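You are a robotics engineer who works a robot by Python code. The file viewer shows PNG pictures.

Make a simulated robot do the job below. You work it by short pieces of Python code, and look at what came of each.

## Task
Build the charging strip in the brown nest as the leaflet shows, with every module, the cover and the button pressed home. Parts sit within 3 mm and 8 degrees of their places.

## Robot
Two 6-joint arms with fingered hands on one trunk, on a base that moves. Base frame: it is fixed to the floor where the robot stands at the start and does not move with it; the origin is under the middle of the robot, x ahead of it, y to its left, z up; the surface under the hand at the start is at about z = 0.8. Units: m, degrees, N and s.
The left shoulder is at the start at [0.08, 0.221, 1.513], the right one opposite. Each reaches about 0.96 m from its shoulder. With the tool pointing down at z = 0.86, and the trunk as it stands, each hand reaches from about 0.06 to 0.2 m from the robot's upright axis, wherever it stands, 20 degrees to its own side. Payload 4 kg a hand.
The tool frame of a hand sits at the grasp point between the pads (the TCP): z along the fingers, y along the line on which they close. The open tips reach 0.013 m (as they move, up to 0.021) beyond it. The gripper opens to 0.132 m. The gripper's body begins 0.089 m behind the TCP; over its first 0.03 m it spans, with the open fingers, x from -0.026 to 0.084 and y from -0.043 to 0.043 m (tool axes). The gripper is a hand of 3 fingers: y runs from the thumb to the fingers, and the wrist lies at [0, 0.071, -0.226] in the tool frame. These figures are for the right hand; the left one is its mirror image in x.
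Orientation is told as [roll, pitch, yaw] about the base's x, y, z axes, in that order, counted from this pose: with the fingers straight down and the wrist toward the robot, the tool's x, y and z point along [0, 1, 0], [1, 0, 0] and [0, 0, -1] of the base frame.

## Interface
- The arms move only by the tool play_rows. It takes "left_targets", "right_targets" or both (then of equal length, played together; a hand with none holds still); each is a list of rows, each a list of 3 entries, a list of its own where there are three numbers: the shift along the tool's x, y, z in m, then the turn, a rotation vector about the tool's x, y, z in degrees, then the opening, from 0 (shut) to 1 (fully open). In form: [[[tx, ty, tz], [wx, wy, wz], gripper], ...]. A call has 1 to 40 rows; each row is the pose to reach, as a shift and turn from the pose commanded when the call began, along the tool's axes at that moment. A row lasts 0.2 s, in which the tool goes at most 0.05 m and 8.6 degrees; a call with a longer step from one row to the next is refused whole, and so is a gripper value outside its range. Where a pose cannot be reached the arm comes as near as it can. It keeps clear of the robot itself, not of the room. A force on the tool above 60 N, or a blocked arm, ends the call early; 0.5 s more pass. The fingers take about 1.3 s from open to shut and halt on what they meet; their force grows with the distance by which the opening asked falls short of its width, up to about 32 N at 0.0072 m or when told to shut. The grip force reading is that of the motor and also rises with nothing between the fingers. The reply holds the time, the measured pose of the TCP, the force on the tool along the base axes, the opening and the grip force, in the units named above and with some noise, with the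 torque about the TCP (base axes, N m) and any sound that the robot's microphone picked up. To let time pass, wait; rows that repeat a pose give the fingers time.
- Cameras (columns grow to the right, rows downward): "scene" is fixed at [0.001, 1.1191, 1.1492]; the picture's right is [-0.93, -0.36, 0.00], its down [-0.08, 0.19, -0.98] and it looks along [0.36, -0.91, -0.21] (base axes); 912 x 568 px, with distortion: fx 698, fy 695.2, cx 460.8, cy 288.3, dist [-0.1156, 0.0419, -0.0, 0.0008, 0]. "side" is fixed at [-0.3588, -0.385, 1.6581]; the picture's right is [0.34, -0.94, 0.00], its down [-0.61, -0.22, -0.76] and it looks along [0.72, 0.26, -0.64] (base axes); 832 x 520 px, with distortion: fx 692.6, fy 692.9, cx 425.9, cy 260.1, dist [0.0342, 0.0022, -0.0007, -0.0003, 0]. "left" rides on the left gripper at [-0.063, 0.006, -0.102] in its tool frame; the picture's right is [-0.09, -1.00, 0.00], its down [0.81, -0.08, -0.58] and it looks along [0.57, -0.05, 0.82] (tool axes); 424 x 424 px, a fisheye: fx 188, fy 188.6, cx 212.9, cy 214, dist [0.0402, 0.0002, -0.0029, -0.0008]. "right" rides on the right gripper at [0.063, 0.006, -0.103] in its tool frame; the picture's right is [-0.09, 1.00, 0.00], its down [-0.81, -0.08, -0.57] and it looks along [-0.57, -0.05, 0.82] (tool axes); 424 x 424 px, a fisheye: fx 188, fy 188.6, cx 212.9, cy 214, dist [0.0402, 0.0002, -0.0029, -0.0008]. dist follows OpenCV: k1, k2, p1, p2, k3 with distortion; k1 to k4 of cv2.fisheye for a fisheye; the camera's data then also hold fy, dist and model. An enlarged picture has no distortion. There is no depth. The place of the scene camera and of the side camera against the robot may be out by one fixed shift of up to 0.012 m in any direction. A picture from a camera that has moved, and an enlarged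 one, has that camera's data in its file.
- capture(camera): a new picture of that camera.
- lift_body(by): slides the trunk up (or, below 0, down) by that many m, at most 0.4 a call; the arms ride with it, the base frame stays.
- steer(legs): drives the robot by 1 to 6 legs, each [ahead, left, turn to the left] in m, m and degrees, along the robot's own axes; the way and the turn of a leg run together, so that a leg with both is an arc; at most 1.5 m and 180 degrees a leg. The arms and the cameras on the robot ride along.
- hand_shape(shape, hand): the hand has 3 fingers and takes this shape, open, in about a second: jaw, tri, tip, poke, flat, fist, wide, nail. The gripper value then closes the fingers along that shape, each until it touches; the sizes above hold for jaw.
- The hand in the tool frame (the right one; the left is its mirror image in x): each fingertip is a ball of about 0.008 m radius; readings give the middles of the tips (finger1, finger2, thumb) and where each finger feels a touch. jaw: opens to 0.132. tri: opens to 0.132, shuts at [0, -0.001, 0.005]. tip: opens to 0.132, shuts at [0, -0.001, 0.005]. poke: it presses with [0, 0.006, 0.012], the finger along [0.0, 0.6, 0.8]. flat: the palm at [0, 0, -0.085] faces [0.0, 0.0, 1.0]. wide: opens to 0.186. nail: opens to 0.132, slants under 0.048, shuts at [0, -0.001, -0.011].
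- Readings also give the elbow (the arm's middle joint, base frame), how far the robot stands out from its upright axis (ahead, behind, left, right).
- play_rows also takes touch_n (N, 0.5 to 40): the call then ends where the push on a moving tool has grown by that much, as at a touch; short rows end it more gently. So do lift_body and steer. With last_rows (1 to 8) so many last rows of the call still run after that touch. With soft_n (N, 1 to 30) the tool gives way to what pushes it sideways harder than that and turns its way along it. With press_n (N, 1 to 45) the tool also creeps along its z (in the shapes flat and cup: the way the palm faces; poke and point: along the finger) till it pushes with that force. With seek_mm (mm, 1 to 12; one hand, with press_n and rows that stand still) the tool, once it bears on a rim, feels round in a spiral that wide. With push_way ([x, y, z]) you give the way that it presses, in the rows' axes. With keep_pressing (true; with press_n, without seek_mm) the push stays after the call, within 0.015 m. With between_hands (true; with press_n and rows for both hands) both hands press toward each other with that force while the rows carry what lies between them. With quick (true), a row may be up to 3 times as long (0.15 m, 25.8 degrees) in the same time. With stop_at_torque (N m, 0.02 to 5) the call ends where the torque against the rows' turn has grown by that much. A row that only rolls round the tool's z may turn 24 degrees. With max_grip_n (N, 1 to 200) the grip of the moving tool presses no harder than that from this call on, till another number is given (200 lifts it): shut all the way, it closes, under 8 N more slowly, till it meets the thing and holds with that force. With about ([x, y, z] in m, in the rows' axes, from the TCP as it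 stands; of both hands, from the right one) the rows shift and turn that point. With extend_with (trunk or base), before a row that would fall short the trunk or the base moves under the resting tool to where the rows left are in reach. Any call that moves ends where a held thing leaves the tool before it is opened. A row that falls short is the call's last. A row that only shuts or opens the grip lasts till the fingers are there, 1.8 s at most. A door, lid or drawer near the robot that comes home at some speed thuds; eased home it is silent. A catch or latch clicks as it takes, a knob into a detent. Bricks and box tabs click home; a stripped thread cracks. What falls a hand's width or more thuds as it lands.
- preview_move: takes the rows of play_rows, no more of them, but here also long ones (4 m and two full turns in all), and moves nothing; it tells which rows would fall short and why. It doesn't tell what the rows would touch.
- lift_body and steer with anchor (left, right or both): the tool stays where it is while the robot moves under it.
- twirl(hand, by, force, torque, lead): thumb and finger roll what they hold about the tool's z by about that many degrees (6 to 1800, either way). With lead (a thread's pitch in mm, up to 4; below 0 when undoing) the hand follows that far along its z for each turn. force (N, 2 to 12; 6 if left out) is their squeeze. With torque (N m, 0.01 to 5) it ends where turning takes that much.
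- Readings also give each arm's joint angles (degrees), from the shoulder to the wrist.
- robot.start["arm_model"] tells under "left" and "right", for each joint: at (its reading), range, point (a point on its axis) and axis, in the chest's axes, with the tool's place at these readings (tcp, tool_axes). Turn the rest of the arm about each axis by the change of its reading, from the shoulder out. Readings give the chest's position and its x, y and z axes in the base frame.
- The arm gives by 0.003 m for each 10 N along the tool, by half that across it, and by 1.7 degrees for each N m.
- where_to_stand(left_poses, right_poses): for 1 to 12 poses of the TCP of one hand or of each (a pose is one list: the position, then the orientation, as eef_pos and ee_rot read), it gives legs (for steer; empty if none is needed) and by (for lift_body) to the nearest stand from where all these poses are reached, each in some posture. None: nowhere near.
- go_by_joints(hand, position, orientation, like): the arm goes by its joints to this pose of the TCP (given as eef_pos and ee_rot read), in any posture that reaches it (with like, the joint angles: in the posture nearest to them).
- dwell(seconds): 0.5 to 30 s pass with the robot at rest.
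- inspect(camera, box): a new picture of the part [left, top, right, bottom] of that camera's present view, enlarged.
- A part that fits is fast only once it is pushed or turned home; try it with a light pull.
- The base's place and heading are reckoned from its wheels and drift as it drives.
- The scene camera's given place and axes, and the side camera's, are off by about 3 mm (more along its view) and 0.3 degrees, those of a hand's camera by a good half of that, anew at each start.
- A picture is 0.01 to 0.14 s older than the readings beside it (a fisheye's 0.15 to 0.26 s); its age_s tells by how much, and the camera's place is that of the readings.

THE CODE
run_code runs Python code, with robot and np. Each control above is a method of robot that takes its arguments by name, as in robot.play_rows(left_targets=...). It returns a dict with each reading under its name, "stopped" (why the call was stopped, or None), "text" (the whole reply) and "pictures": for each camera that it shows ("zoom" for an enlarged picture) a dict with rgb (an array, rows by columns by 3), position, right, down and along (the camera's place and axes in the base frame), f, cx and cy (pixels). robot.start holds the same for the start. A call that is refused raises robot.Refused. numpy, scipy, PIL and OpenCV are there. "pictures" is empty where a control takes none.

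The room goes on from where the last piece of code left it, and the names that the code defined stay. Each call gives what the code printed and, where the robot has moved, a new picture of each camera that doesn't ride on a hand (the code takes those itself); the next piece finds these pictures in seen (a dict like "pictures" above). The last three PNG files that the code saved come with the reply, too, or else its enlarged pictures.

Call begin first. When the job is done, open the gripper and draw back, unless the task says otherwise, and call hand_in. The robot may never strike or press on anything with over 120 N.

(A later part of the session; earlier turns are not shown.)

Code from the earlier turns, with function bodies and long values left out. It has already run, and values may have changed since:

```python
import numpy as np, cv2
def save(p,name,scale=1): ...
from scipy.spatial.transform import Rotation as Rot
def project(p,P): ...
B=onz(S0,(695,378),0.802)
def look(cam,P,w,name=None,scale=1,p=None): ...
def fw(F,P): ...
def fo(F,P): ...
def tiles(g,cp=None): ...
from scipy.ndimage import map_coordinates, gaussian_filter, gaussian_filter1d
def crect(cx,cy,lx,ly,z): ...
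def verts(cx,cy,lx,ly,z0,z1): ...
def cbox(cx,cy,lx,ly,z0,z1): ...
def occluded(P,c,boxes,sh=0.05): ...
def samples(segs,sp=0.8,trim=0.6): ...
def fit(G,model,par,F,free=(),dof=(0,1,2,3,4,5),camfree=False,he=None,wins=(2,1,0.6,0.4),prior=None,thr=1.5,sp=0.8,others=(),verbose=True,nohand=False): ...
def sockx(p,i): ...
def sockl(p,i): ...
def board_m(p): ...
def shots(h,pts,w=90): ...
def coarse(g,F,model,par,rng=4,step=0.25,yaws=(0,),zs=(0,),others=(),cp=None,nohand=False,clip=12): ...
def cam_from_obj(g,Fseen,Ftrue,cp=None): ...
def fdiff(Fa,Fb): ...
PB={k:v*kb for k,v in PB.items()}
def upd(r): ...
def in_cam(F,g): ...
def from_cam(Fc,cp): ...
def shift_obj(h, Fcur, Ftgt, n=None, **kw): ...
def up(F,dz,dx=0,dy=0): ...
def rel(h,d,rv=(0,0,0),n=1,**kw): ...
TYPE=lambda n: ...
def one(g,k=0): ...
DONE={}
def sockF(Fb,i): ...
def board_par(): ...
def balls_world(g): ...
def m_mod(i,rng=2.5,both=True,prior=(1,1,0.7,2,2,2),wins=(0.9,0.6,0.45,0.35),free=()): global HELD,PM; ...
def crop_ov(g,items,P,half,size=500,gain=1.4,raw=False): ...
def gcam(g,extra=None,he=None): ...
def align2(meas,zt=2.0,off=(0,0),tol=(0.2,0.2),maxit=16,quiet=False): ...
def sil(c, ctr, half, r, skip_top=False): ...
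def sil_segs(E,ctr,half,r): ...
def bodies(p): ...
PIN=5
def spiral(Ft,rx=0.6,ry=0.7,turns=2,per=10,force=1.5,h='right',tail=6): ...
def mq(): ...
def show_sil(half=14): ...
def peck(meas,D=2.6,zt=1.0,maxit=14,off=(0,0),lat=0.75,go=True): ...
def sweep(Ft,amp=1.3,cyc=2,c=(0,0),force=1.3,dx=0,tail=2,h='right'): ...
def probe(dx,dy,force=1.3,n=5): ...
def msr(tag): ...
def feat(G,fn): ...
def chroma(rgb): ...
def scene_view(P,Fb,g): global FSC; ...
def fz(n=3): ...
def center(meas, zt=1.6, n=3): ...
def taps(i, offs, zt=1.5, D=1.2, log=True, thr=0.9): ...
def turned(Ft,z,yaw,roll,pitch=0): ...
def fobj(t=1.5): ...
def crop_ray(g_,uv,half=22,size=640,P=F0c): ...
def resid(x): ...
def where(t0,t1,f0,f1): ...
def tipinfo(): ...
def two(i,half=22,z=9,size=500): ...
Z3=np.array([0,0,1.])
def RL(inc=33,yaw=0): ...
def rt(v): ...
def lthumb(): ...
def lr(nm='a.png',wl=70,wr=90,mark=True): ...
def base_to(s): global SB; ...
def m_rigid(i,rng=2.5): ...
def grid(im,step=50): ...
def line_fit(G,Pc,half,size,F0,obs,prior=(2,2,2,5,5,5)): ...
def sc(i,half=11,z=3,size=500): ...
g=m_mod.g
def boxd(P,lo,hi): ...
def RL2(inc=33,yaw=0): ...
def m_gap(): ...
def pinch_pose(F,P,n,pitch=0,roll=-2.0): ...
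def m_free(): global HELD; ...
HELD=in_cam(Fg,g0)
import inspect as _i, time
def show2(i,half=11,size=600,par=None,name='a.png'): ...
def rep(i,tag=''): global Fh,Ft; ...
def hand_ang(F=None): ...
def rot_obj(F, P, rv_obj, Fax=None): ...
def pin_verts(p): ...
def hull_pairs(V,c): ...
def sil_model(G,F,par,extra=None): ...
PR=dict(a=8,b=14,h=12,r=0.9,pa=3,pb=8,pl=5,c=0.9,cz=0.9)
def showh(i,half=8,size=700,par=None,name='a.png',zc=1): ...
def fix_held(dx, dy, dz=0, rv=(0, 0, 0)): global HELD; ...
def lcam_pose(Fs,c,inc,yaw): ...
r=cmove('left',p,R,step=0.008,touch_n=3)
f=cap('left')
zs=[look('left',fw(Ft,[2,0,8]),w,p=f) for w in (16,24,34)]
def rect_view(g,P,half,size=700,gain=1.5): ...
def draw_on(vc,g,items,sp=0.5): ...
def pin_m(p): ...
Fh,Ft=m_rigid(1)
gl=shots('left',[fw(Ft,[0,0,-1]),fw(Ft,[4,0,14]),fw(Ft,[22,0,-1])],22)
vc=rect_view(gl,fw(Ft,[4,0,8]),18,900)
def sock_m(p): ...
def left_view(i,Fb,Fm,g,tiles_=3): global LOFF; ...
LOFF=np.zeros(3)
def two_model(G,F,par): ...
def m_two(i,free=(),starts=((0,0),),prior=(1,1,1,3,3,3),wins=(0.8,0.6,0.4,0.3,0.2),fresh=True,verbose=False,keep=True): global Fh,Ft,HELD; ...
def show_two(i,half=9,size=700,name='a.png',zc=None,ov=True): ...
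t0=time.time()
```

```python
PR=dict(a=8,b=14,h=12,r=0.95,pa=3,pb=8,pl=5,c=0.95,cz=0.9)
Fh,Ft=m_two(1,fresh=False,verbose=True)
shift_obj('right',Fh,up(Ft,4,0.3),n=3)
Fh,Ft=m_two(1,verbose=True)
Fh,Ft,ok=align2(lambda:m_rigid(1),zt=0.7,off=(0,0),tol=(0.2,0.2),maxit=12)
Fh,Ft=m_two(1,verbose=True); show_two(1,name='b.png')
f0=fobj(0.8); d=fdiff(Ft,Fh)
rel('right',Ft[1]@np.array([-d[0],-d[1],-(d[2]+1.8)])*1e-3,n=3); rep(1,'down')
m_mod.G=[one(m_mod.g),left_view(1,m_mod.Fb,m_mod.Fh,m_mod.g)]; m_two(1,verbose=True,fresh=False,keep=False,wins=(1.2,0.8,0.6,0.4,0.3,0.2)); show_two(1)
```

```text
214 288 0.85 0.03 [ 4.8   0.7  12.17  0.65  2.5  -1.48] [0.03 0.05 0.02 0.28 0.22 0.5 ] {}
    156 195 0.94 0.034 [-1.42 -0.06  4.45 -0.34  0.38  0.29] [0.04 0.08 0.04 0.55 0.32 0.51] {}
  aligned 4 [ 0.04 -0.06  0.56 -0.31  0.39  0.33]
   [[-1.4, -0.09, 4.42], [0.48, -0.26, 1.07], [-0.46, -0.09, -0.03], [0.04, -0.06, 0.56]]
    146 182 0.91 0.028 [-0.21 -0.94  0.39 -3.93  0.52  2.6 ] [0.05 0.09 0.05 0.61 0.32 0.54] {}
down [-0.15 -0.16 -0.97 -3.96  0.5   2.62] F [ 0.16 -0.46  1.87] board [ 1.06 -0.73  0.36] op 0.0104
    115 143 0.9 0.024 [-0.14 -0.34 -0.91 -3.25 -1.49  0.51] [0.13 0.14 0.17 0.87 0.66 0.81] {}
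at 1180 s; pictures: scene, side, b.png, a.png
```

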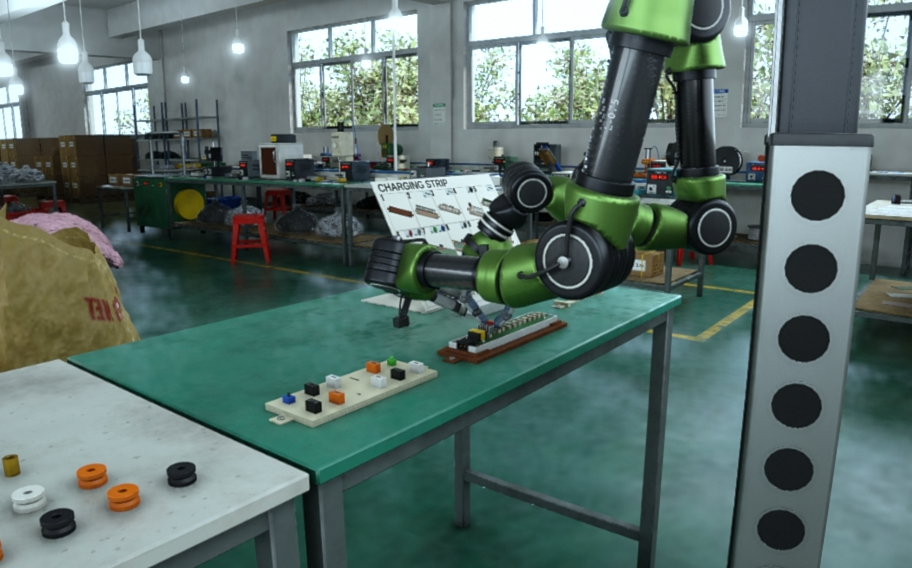

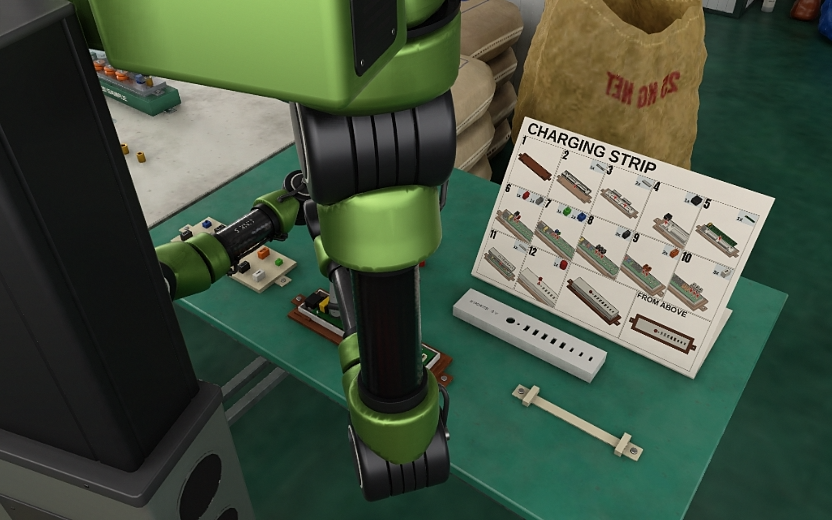

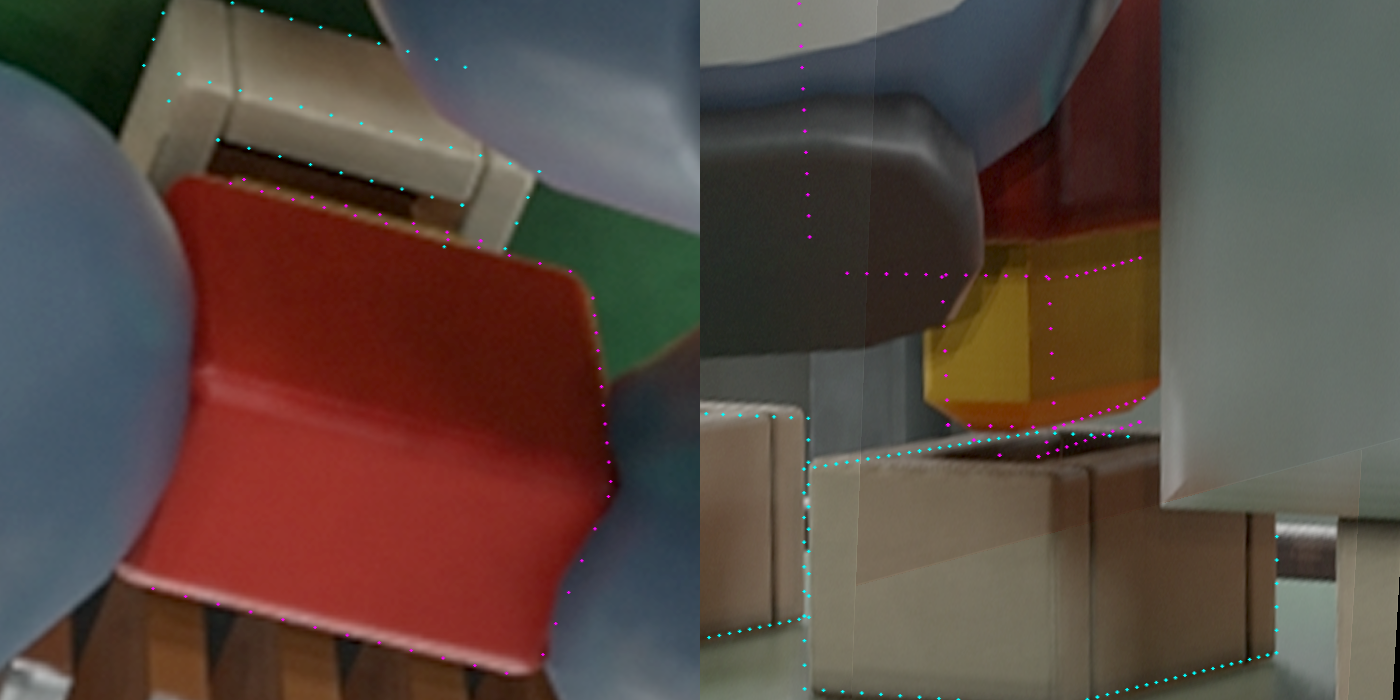

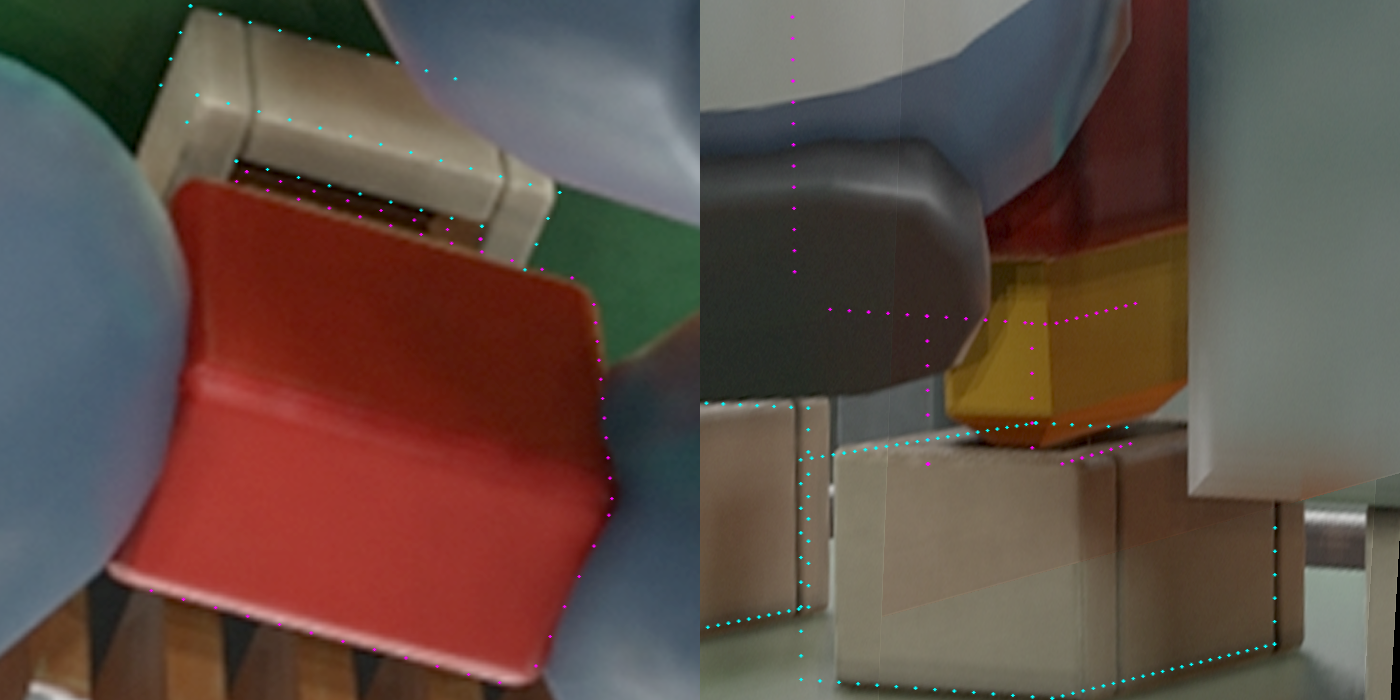

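```python
TRUE={'sink':(14,26,13),'red':(8,14,12),'blue':(12,14,8.5),'green':(9,12,8),'usb':(11,20,13.5)}
def done_boxes():
    out=[]
    for i,n in DONE.items():
        a,b,h=TRUE[TYPE(n)]; out.append(cbox(sockx(PB,i),0,a-0.3,b-0.3,PB['sh'],PB['sh']+h))
    return out
def sock_par(i): return dict(sw=PB['sw']-0.1,sh=PB['sh'],dl=-0.1,extra=done_boxes(),use=[j for j in(i,i+1) if j<12])
LREL=None
def left_reg(gl,i,Fb,Fm,rng=1.6):
    global LREL
    gl.pop('pose',None); gl.pop('sel',None); gl.pop('balls',None); par=sock_par(i)
    cp=gcam(gl) if LREL is None else (fw(Fb,LREL[0]),Fb[1]@LREL[1]); gl['pose']=cp
    oth=[(Fm,[cbox(0,0,PR['a']-1,PR['b']-1,0.5,PR['h']),cbox(0,0,2.4,PR['pb']-0.6,-4.5,0)])]
    F1,_=coarse(gl,Fb,sock_m,par,(rng,0.001),0.08,zs=np.arange(-rng,rng+0.01,0.16),others=oth)
    F1,_,inf=fit([gl],sock_m,par,F1,dof=(0,1,2),prior=(1,0.3,1,1,1,1),wins=(0.35,0.25,0.2),sp=0.3,others=oth,verbose=False)
    gl['pose']=cam_from_obj(gl,F1,Fb,cp=cp); gl['inf']=inf; LREL=(fo(Fb,gl['pose'][0]),Fb[1].T@gl['pose'][1]); return gl
def left_view(i,Fb,Fm,g=None):
    Ft=sockF(Fb,i); pts=[fw(Ft,[0,0,-2]),fw(Fm,[0,0,-2.5])]+([fw(Ft,[16,0,-2])] if i<11 else [])+([fw(Fm,[-2,0,7])] if fdiff(Ft,Fm)[2]>11 else [])
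    return left_reg(shots('left',pts,24),i,Fb,Fm)
def two_model(G,F,par):
    c0,c1=[fo(F,gcam(g)[0]) for g in G]; eb=sil(c0,*bodies(par)[0]); ep=hull_pairs(pin_verts(par),c0)
    el=[e for e in sil(c1,*bodies(par)[0]) if (e[0]==1 and e[3]<0 and e[4]<0) or (e[0]==2 and e[3]<0 and e[4]<0)]
    def model(p):
        V=pin_verts(p); S=sil_segs(eb,*bodies(p)[0])+[[V[i],V[j]] for i,j in ep]
        S+=sil_segs(el,*bodies(p)[0])+[[V[a],V[b]] for a,b in((4,5),(5,6),(5,9),(4,8),(6,10),(8,9),(9,10))]+[[V[5],V[5]+[0,0,3.4]],[V[6],V[6]+[0,0,3.4]],[V[4],V[4]+[0,0,1.3]]]
        k=0.3*p['r']+0.08; return S,[cbox(0,0,p['a']-2*k,p['b']-2*k,0.0+k,p['h']-k)]
    n=len(eb)+len(ep); G[0]['sel']=list(range(n)); G[1]['sel']=list(range(n,len(model(par)[0]))); return model
def m_two(i,free=(),starts=((0,0),),prior=(1,1,1,3,3,3),wins=(0.6,0.4,0.3,0.2),fresh=True,verbose=False,keep=True,rng=1.6):
    global HELD,Fh,Ft
    if fresh: m_rigid(i); m_mod.G=[one(m_mod.g),left_view(i,m_mod.Fb,m_mod.Fh)]
    G=m_mod.G; Ft=sockF(m_mod.Fb,i); bx=[[np.array(b[0])+0.5,np.array(b[1])-0.5] for b in done_boxes()+[cbox(sockx(PB,j),0,7.4,sockl(PB,j),-3,PB['sh']) for j in range(12)]]
    oth=[(m_mod.Fb,bx)]; F0=m_mod.Fh; out=[]
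    for r_,p_ in starts:
        Rr=Rot.from_euler('xy',[r_,p_],degrees=True).as_matrix(); pv=np.array([0,0,PR['h']-3]); Fq=(fw(F0,pv-Rr@pv),F0[1]@Rr); model=two_model(G,Fq,PR)
        if rng:   # find the pin in the side view first
            ml=lambda p:(np.array(model(p)[0],float)[G[1]['sel']],model(p)[1]); g1=dict(G[1]); g1.pop('sel')
            Fc,dd=coarse(g1,Fq,ml,PR,(rng,0.001),0.08,zs=np.arange(-rng,rng+0.01,0.16),others=oth,clip=8)
            Fc,_,_=fit([G[1]],model,PR,Fc,prior=(1,.3,1,1.5,2,1),wins=(0.3,0.2),sp=0.2,others=oth,verbose=False); Fq=Fc
            w=[(0.2,),wins]
            # then along the side camera's ray, by the hand camera
            ray=Fq[0]-gcam(G[1])[0]; ray/=np.linalg.norm(ray); best=None
            for t in(-1.2,-0.6,0,0.6,1.2):
                F2=(Fq[0]+ray*t*1e-3,Fq[1]); F2,p1,inf=fit(G,model,PR,F2,prior=prior,wins=(0.35,0.25),sp=0.25,others=oth,verbose=False); sc=inf['n']*inf['inl']/(1+5*inf['med'])
                if best is None or sc>best[0]: best=(sc,F2)
            Fq=best[1]
        F1,p1,inf=fit(G,model,PR,Fq,free=free,prior=prior,wins=wins[-2:] if rng else wins,sp=0.25,others=oth,verbose=False); out.append((inf['n']*inf['inl']/(1+5*inf['med']),F1,p1,inf))
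    out.sort(key=lambda a:-a[0])
    if verbose:
        for sc,F1,p1,inf in out[:3]: print('   ',round(sc),[sum(len(o['I']) for o in m) for m in inf['M']],round(inf['inl'],2),round(inf['med'],3),fdiff(Ft,up(F1,-PIN)).round(2),inf['sd'].round(2),{k:round(float(p1[k]),2) for k in free})
    sc,F1,p1,inf=out[0]; m_two.inl=inf['inl']; m_two.par=p1; m_mod.Fh=F1; m_two.model=two_model(G,F1,p1)
    if keep: HELD=in_cam(F1,m_mod.g)
    Fh=up(F1,-PIN); return Fh,Ft
def show_two(i,half=9,size=700,name='a.png',zc=None,ov=True):
    G=m_mod.G; Ft=sockF(m_mod.Fb,i); zc=(max(0,fdiff(Ft,m_mod.Fh)[2]-5)*0.6+1.5) if zc is None else zc; out=[]; par=sock_par(i)
    for k,g in enumerate(G):
        m1=lambda p,g=g:(np.array(m_two.model(p)[0],float)[g['sel']],m_two.model(p)[1])
        if k==0: out.append(crop_ov(g,[(m_mod.Fh,m1,m_two.par),(m_mod.Fb,board_m,board_par())],fw(m_mod.Fh,[0,0,2]),half+2,size,raw=not ov))
        else:
            vc=rect_view(g,fw(Ft,[fdiff(Ft,m_mod.Fh)[0]*0.7,0,zc]),half,size); out.append(draw_on(vc,g,[(m_mod.Fh,m1,m_two.par),(m_mod.Fb,sock_m,par)]) if ov else vc['rgb'])
    save(np.hstack(out),name)
t0=time.time(); left_reg(m_mod.G[1],1,m_mod.Fb,m_mod.Fh); print(m_mod.G[1]['inf']['inl'],m_mod.G[1]['inf']['n'],LREL[0].round(1))
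m_two(1,verbose=True,fresh=False,keep=False); print(time.time()-t0); show_two(1)
```

```text
0.8980582524271845 206 [-127.5  130.    19.4]
    169 [167, 73] 0.86 0.045 [-0.11 -0.09  0.05 -3.54  1.23  0.04] [0.04 0.06 0.03 0.49 0.31 0.44] {}
0.8992788791656494
at 1180 s; pictures: a.png
```

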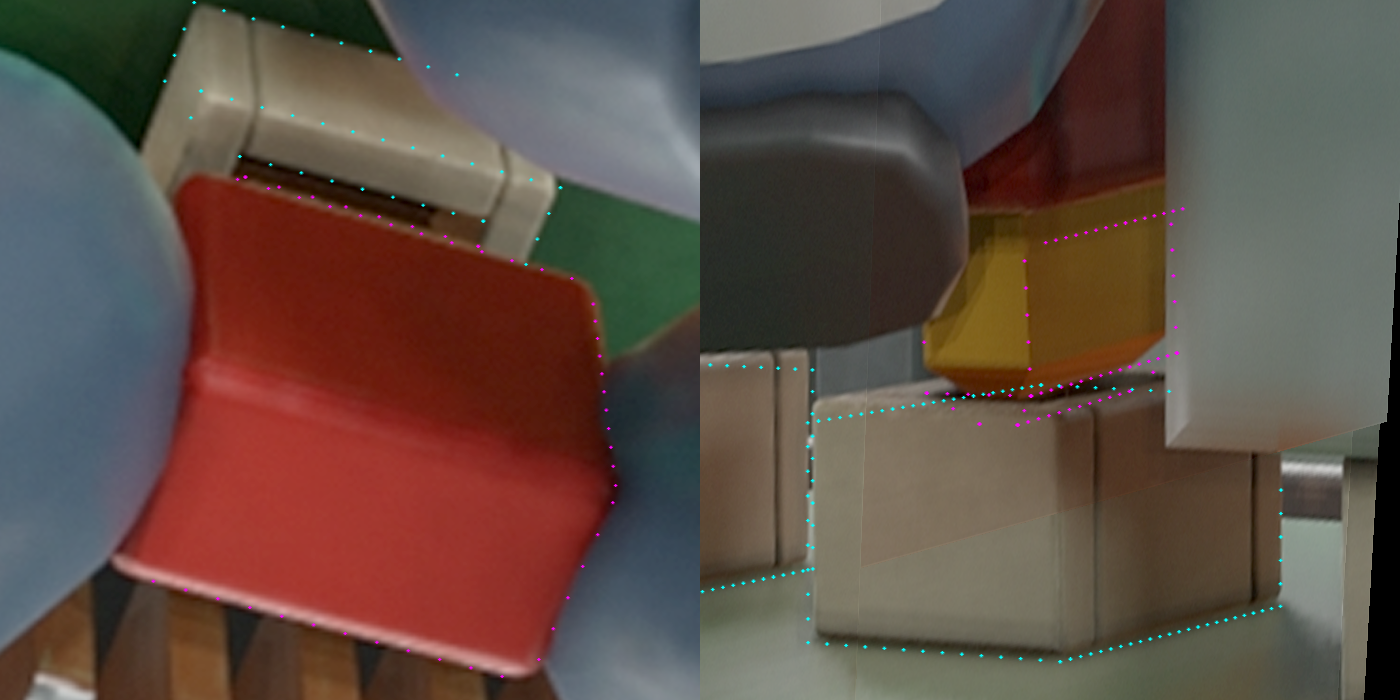

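```python
RIM=0.29
def sock_m(p):
    sg=[]; bx=list(p['extra'])
    for i in range(12): bx.append(cbox(sockx(PB,i),0,p['sw']-0.4,sockl(PB,i)-0.4,0,p['sh']-0.1))
    for i in p['use']:
        x,l=sockx(PB,i),sockl(PB,i)+p['dl']; w=p['sw']; h=p['sh']
        sg+=[[(x+w/2,l/2,0.6),(x+w/2,l/2,h-0.6)],[(x-w/2,-l/2,0.6),(x-w/2,-l/2,h-0.6)],[(x+w/2-.2,l/2-.4,h),(x+w/2-.2,-l/2+.4,h)],[(x+w/2-.4,-l/2+.2,h),(x-w/2+.4,-l/2+.2,h)]]
        sg+=[[(x-w/2,s*(l/2-1.95),0.6),(x-w/2,s*(l/2-1.95),h-0.6)] for s in()]
    return sg,bx
def sock_par(i): return dict(sw=7.25,sh=PB['sh']+RIM,dl=-0.1,extra=done_boxes(),use=[j for j in(i,i+1) if j<12])
def yellow(g):
    zs=[]
    for z in g['z']:
        a=gaussian_filter(np.asarray(z['rgb'],float),(0.5,0.5,0)); y=np.clip(((a[...,1]-a[...,2])/(a[...,1]+a[...,2]+10)-0.2)/0.5,0,1); br=np.sqrt(a[...,1]/255)
        zs.append({**{k:v for k,v in z.items() if k not in('sm','J')},'rgb':(np.dstack([y*8,y*br*24,y*br*24])+3)**2})
    return dict(g,z=zs)
def left_reg(gl,i,Fb,Fm,rng=1.6):
    global LREL
    gl.pop('pose',None); gl.pop('sel',None); gl.pop('balls',None); par=sock_par(i)
    cp=gcam(gl) if LREL is None else (fw(Fb,LREL[0]),Fb[1]@LREL[1]); gl['pose']=cp
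    oth=[(Fm,[cbox(0,0,PR['a']-1,PR['b']-1,0.5,PR['h']),cbox(0,0,2.4,PR['pb']-0.6,-4.5,0)])]
    F1,_=coarse(gl,Fb,sock_m,par,(rng,0.001),0.08,zs=np.arange(-rng,rng+0.01,0.1),others=oth,clip=25)
    F1,_,inf=fit([gl],sock_m,par,F1,dof=(0,1,2),prior=(1,0.05,1,1,1,1),wins=(0.3,0.2,0.2),sp=0.3,others=oth,verbose=False)
    gl['pose']=cam_from_obj(gl,F1,Fb,cp=cp); gl['inf']=inf; LREL=(fo(Fb,gl['pose'][0]),Fb[1].T@gl['pose'][1]); return gl
def m_two(i,free=(),starts=((0,0),),prior=(1,1,1,3,3,3),fresh=True,verbose=False,keep=True,rng=1.6):
    global HELD,Fh,Ft
    if fresh: m_rigid(i); m_mod.G=[one(m_mod.g),left_view(i,m_mod.Fb,m_mod.Fh)]
    G=[m_mod.G[0],yellow(m_mod.G[1])]; Ft=sockF(m_mod.Fb,i); bx=[[np.array(b[0])+0.5,np.array(b[1])-0.5] for b in done_boxes()+[cbox(sockx(PB,j),0,7.4,sockl(PB,j),-3,PB['sh']+RIM) for j in range(12)]]
    oth=[(m_mod.Fb,bx)]; F0=m_mod.Fh; out=[]
    for r_,p_ in starts:
        Rr=Rot.from_euler('xy',[r_,p_],degrees=True).as_matrix(); pv=np.array([0,0,PR['h']-3]); Fq=(fw(F0,pv-Rr@pv),F0[1]@Rr); model=two_model(G,Fq,PR)
        ml=lambda p:(np.array(model(p)[0],float)[G[1]['sel']],model(p)[1]); g1=dict(G[1]); g1.pop('sel')
        Fc,dd=coarse(g1,Fq,ml,PR,(rng,0.001),0.08,zs=np.arange(-rng,rng+0.01,0.12),others=oth,clip=40)
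        Fq,_,_=fit([G[1]],model,PR,Fc,prior=(1,.3,1,4,4,2),wins=(0.4,0.3,0.2),sp=0.2,others=oth,verbose=False)
        ray=Fq[0]-gcam(G[1])[0]; ray/=np.linalg.norm(ray)
        for t in(-1.2,-0.6,0,0.6,1.2):
            F2,p1,inf=fit(G,model,PR,(Fq[0]+ray*t*1e-3,Fq[1]),prior=prior,wins=(0.4,0.3,0.25,0.2),sp=0.2,others=oth,verbose=False); out.append((inf['n']*inf['inl']/(1+5*inf['med']),F2,p1,inf))
    out.sort(key=lambda a:-a[0]); sc,F1,p1,inf=out[0]
    if free: F1,p1,inf=fit(G,two_model(G,F1,PR),PR,F1,free=free,prior=prior,wins=(0.5,0.4,0.3,0.2),sp=0.2,others=oth,verbose=False); out=[(0,F1,p1,inf)]
    if verbose:
        for sc,F2,p2,in2 in out[:int(verbose)]: print('   ',round(sc),[sum(len(o['I']) for o in m) for m in in2['M']],round(in2['inl'],2),round(in2['med'],3),fdiff(Ft,up(F2,-PIN)).round(2),in2['sd'].round(2),{k:round(float(p2[k]),2) for k in free})
    m_two.inl=inf['inl']; m_two.par=p1; m_mod.Fh=F1; m_two.model=two_model(m_mod.G,F1,p1)
    if keep: HELD=in_cam(F1,m_mod.g)
    Fh=up(F1,-PIN); return Fh,Ft
t0=time.time(); left_reg(m_mod.G[1],1,m_mod.Fb,m_mod.Fh); print(m_mod.G[1]['inf']['inl'],m_mod.G[1]['inf']['n'],LREL[0].round(1))
m_two(1,verbose=4,fresh=False,keep=False); print(time.time()-t0); show_two(1)
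```

```text
0.93 100 [-127.5  130.    19.1]
    246 [207, 97] 0.92 0.028 [-0.3   0.03  0.39 -3.67  3.03  0.64] [0.04 0.06 0.03 0.45 0.25 0.41] {}
    245 [207, 97] 0.92 0.029 [-0.3   0.02  0.39 -3.72  3.02  0.65] [0.04 0.06 0.03 0.44 0.25 0.41] {}
    228 [203, 108] 0.87 0.037 [-0.25 -0.    0.43 -3.87  2.82  1.02] [0.03 0.06 0.03 0.4  0.29 0.43] {}
    227 [191, 96] 0.93 0.035 [ 0.13 -0.64  0.44 -3.56  1.38  0.25] [0.03 0.1  0.02 0.42 0.26 0.48] {}
1.3225460052490234
at 1180 s; pictures: a.png
```

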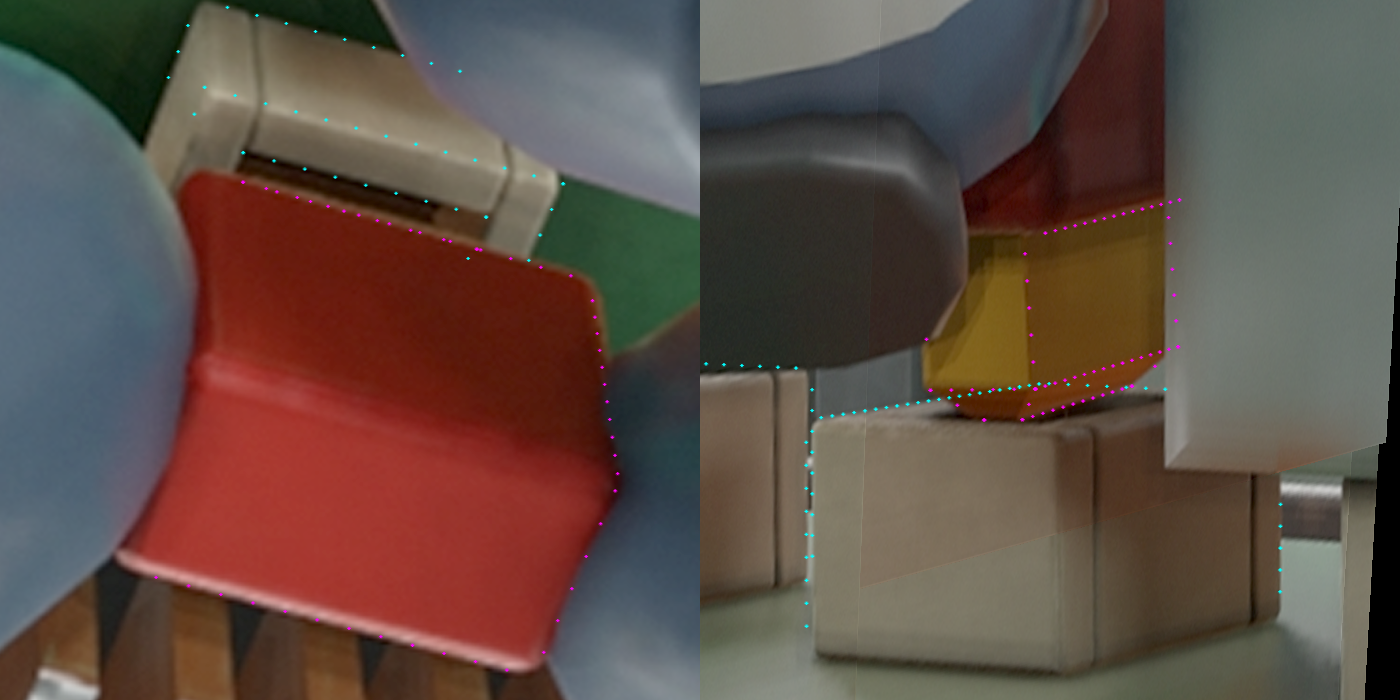

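```python
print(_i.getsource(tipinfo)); tipinfo('right')
r=upd(robot.dwell(seconds=4)); print({k:v for k,v in r.items() if k.startswith('right') and any(s in k for s in('force','torque','touch'))})
g=m_mod.g; B=balls_world(g); print('ball centres in socket frame',fo(Ft,B[[0,24,48],:3]).round(1))
gl2=shots('left',[fw(Ft,[0,0,12]),fw(Ft,[-16,0,12]),fw(Ft,[14,0,10]),fw(Ft,[0,0,-2])],30); gl2['pose']=m_mod.G[1]['pose']
gr=shots('right',[fw(Ft,[-6,0,12])],90)
save(np.hstack([crop_ov(gr,[],fw(Ft,[-6,0,12]),26,800,raw=True),rect_view(gl2,fw(Ft,[-3,0,10]),20,800)['rgb']]),'a.png')
```

```text
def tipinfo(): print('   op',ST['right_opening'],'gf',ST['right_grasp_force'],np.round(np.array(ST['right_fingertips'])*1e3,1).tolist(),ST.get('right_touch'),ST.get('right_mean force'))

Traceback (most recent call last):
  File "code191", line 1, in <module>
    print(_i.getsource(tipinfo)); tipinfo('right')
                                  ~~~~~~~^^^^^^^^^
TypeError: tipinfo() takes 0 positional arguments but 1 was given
at 1180 s; pictures: none, as the robot has not moved
```

```python
r=upd(robot.dwell(seconds=4)); tipinfo(); print({k:v for k,v in r.items() if k.startswith('right') and any(s in k for s in('force','torque','touch'))})
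g=m_mod.g; B=balls_world(g); print('ball centres in socket frame',fo(Ft,B[[0,24,48],:3]).round(1))
gl2=shots('left',[fw(Ft,[0,0,12]),fw(Ft,[-16,0,12]),fw(Ft,[14,0,10]),fw(Ft,[0,0,-2])],30); gl2['pose']=m_mod.G[1]['pose']
gr=shots('right',[fw(Ft,[-6,0,12])],90)
save(np.hstack([crop_ov(gr,[],fw(Ft,[-6,0,12]),26,800,raw=True),rect_view(gl2,fw(Ft,[-3,0,10]),20,800)['rgb']]),'a.png')
```

```text
op 0.0104 gf 3.5 [[12.1, 10.7, 4.4], [-12.0, 12.7, 4.8], [0.9, -12.8, 2.7]] [None, [-0.0085, 0.0079, 0.005], [-0.0027, -0.0063, 0.0041]] [-0.55, 0.03, 1.8]
{'right_force': [-1.2, -0.8, 1.7], 'right_mean force': [-0.55, 0.03, 1.8], 'right_grasp_force': 3.5, 'right_touch': [None, [-0.0085, 0.0079, 0.005], [-0.0027, -0.0063, 0.0041]]}
ball centres in socket frame [[ 20.4  -3.2   9.7]
 [ -0.4 -15.1  11.4]
 [ -0.4  13.    9.8]]
at 1184 s; pictures: scene, side, a.png
```

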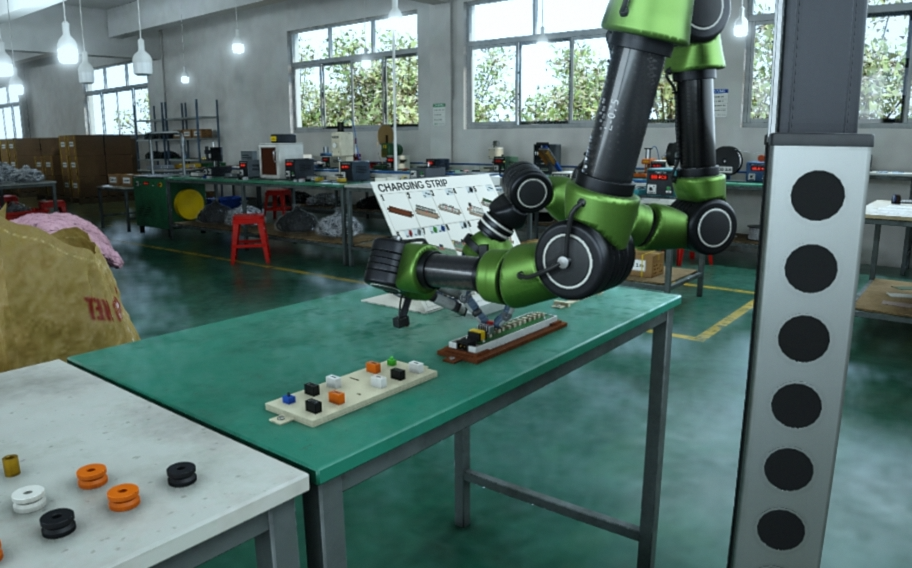

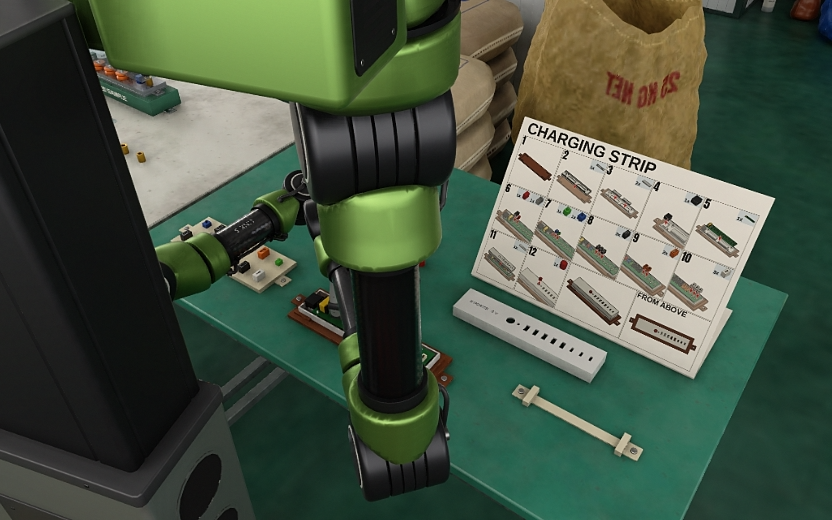

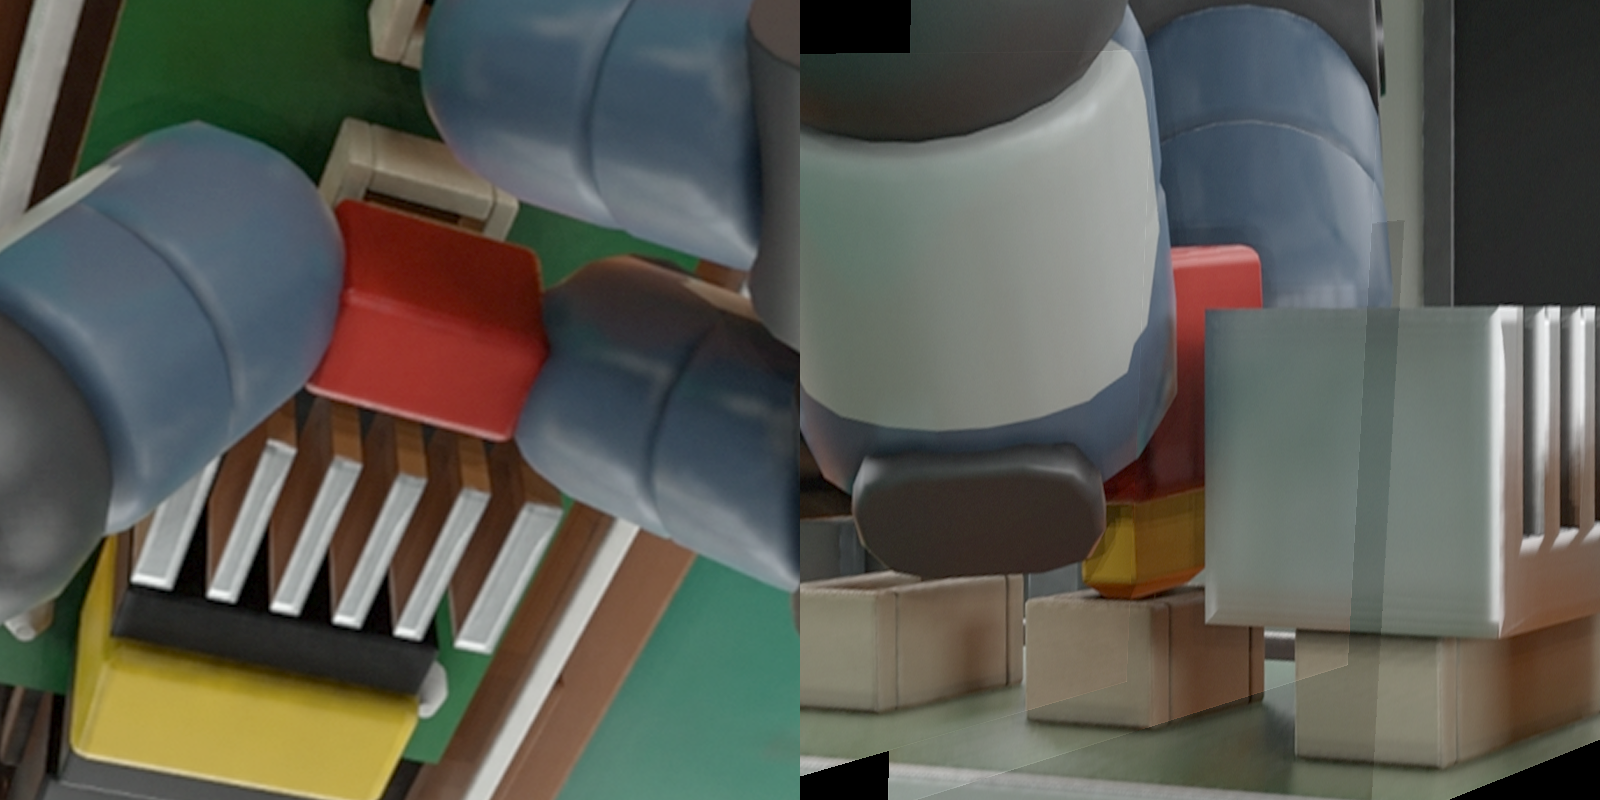

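```python
def corner(Fh,Ft,sx=1,sy=1):
    P=fo(Ft,fw(Fh,[sx*1.5,sy*PR['pb']/2,0])); return np.array([1.7-sx*P[0],PR['pb']/2+0.2-sy*P[1],RIM-P[2]])
def mm(i,tag='',keep=False,starts=((0,0),),show=False,rng=1.6):
    global Fh,Ft
    Fr,_=m_rigid(i); m_mod.G=[one(m_mod.g),left_view(i,m_mod.Fb,m_mod.Fh)]
    if mm.last is not None and not keep: m_mod.Fh=from_cam(mm.last,gcam(m_mod.g))
    Fh,Ft=m_two(i,fresh=False,keep=keep,starts=starts,rng=rng); mm.last=in_cam(m_mod.Fh,m_mod.g); mm.F=(fobj(0.8)-f0).round(1); mm.rigid=fdiff(Ft,Fr)
    print(tag,'pin',fdiff(Ft,Fh).round(2),'corner gx,gy,d',corner(Fh,Ft).round(2),'rigid',mm.rigid[:3].round(2),'F',mm.F,'inl %.2f %.2f'%(m_two.inl,m_mod.G[1]['inf']['inl']))
    if show: show_two(i,size=550,name=show if isinstance(show,str) else 'a.png')
    return fdiff(Ft,Fh)
mm.last=in_cam(m_mod.Fh,m_mod.g)
def mv(dx,dy,dz,n=1,**kw): return rel('right',Ft[1]@np.array([dx,dy,dz])*1e-3,n=n,**kw)
mv(1.5,-0.4,0.3,n=2); mm(1,'lean',starts=((0,0),(0,5)),show='b.png')
mv(0.3,0,1.1,n=2); mm(1,'ease',starts=((0,0),(0,-4)),show=True)
```

```text
lean pin [-0.14 -0.04  0.32 -1.25  8.11  0.96] corner gx,gy,d [0.42 0.21 0.26] rigid [ 1.35 -1.   -1.02] F [0.1 0.6 0.8] inl 0.92 0.94
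ease pin [ 0.11 -0.38  0.16 -2.71  6.68  1.32] corner gx,gy,d [0.21 0.56 0.49] rigid [ 1.32 -0.76 -0.61] F [ 0.1  0.2 -0. ] inl 0.87 0.98
at 1189 s; pictures: scene, side, b.png, a.png
```

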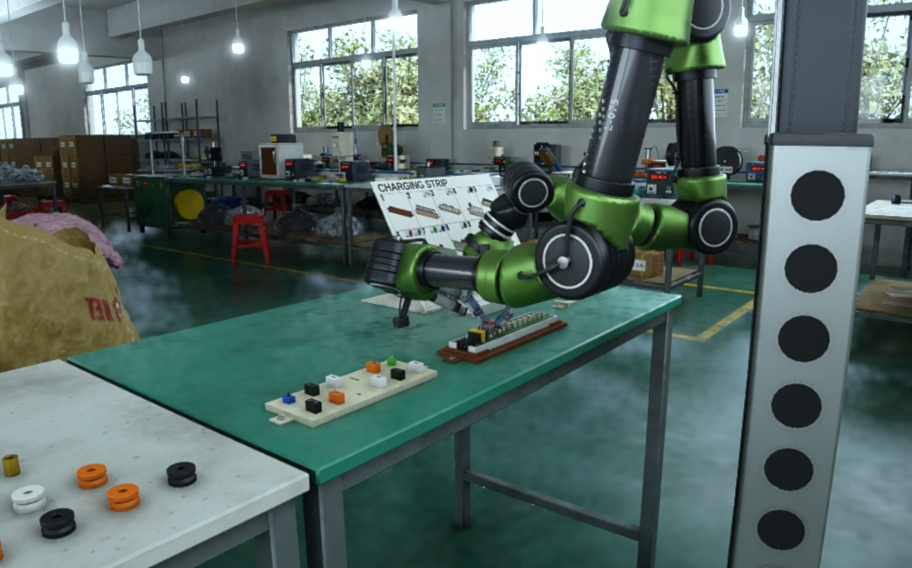

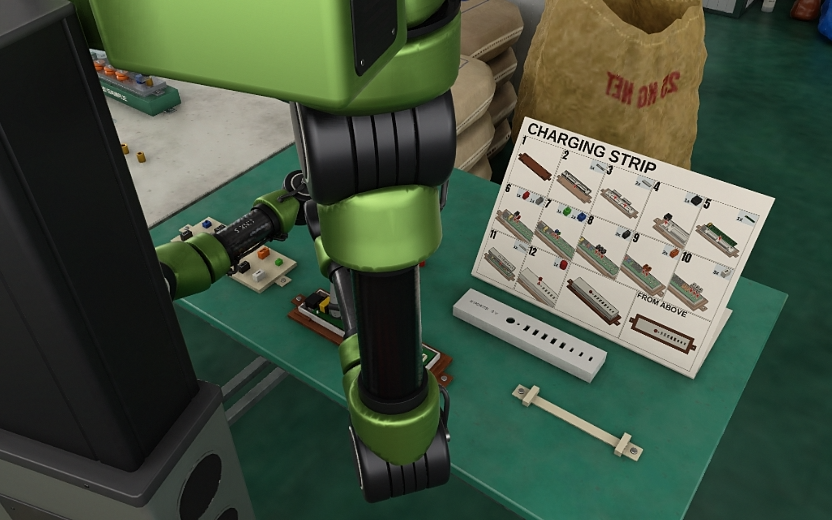

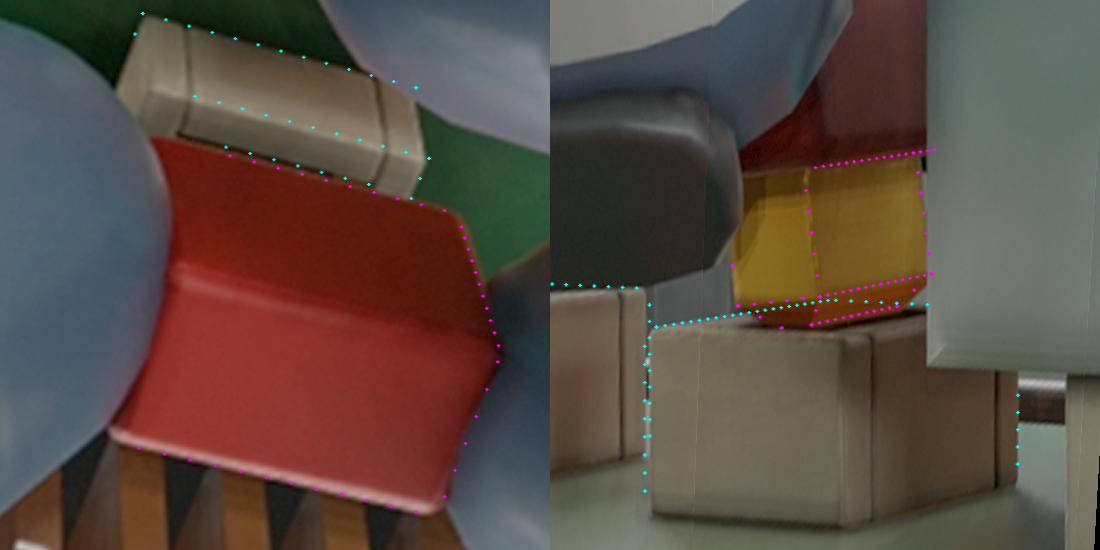

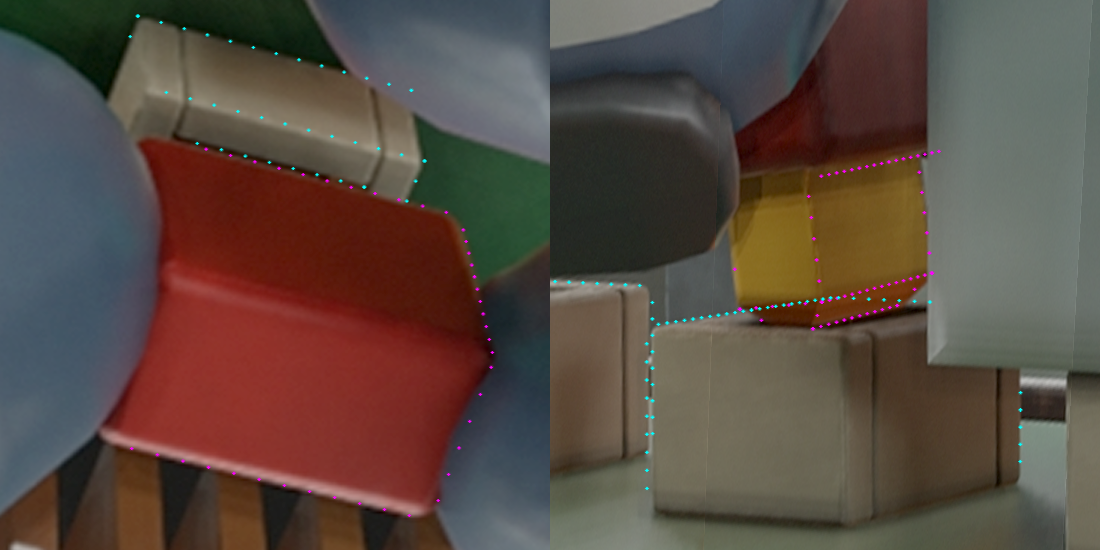

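```python
mv(-1.0,0.6,2.0,n=2); mv(0,0,2.5); mm.last=None
m_rigid(1); d=fdiff(Ft,up(m_mod.Fh,-PIN)); mv(15+0.6-d[0],-d[1],3.5-d[2],n=3)
d=mm(2,'hover',keep=True,starts=((0,0),(3,0),(3,4)),show='b.png')
Fh,Ft,ok=align2(lambda:m_rigid(2),zt=1.0,off=(0.6,0),tol=(0.2,0.5),maxit=8)
mm.last=None; d=mm(2,'aligned',keep=True); f0=fobj(0.8)
mv(0,0,-(d[2]+1.0),n=2); mm(2,'down',show=True)
```

```text
hover pin [ 1.34  1.2   3.3  -2.03  2.99  1.39] corner gx,gy,d [-1.03 -1.03 -2.79] rigid [1.53 0.57 2.53] F [0.6 0.4 0.1] inl 0.94 0.99
  aligned 5 [ 0.73  0.01  2.23 -2.02  2.96  1.39]
   [[1.36, 1.2, 3.29], [0.81, 0.31, 1.06], [1.05, -0.0, 1.96], [-0.13, -0.25, 0.98], [0.73, 0.01, 2.23]]
aligned pin [ 0.75  0.12  2.26 -1.72  2.78  1.05] corner gx,gy,d [-0.47  0.06 -1.78] rigid [0.7  0.04 2.25] F [ 0.1 -0.  -0. ] inl 0.88 0.99
down pin [ 0.15 -0.09 -0.97 -0.8   4.73  0.2 ] corner gx,gy,d [0.07 0.29 1.44] rigid [ 0.79 -0.27 -0.87] F [-0.  -0.2 -0.1] inl 0.94 0.99
at 1205 s; pictures: scene, side, b.png, a.png
```

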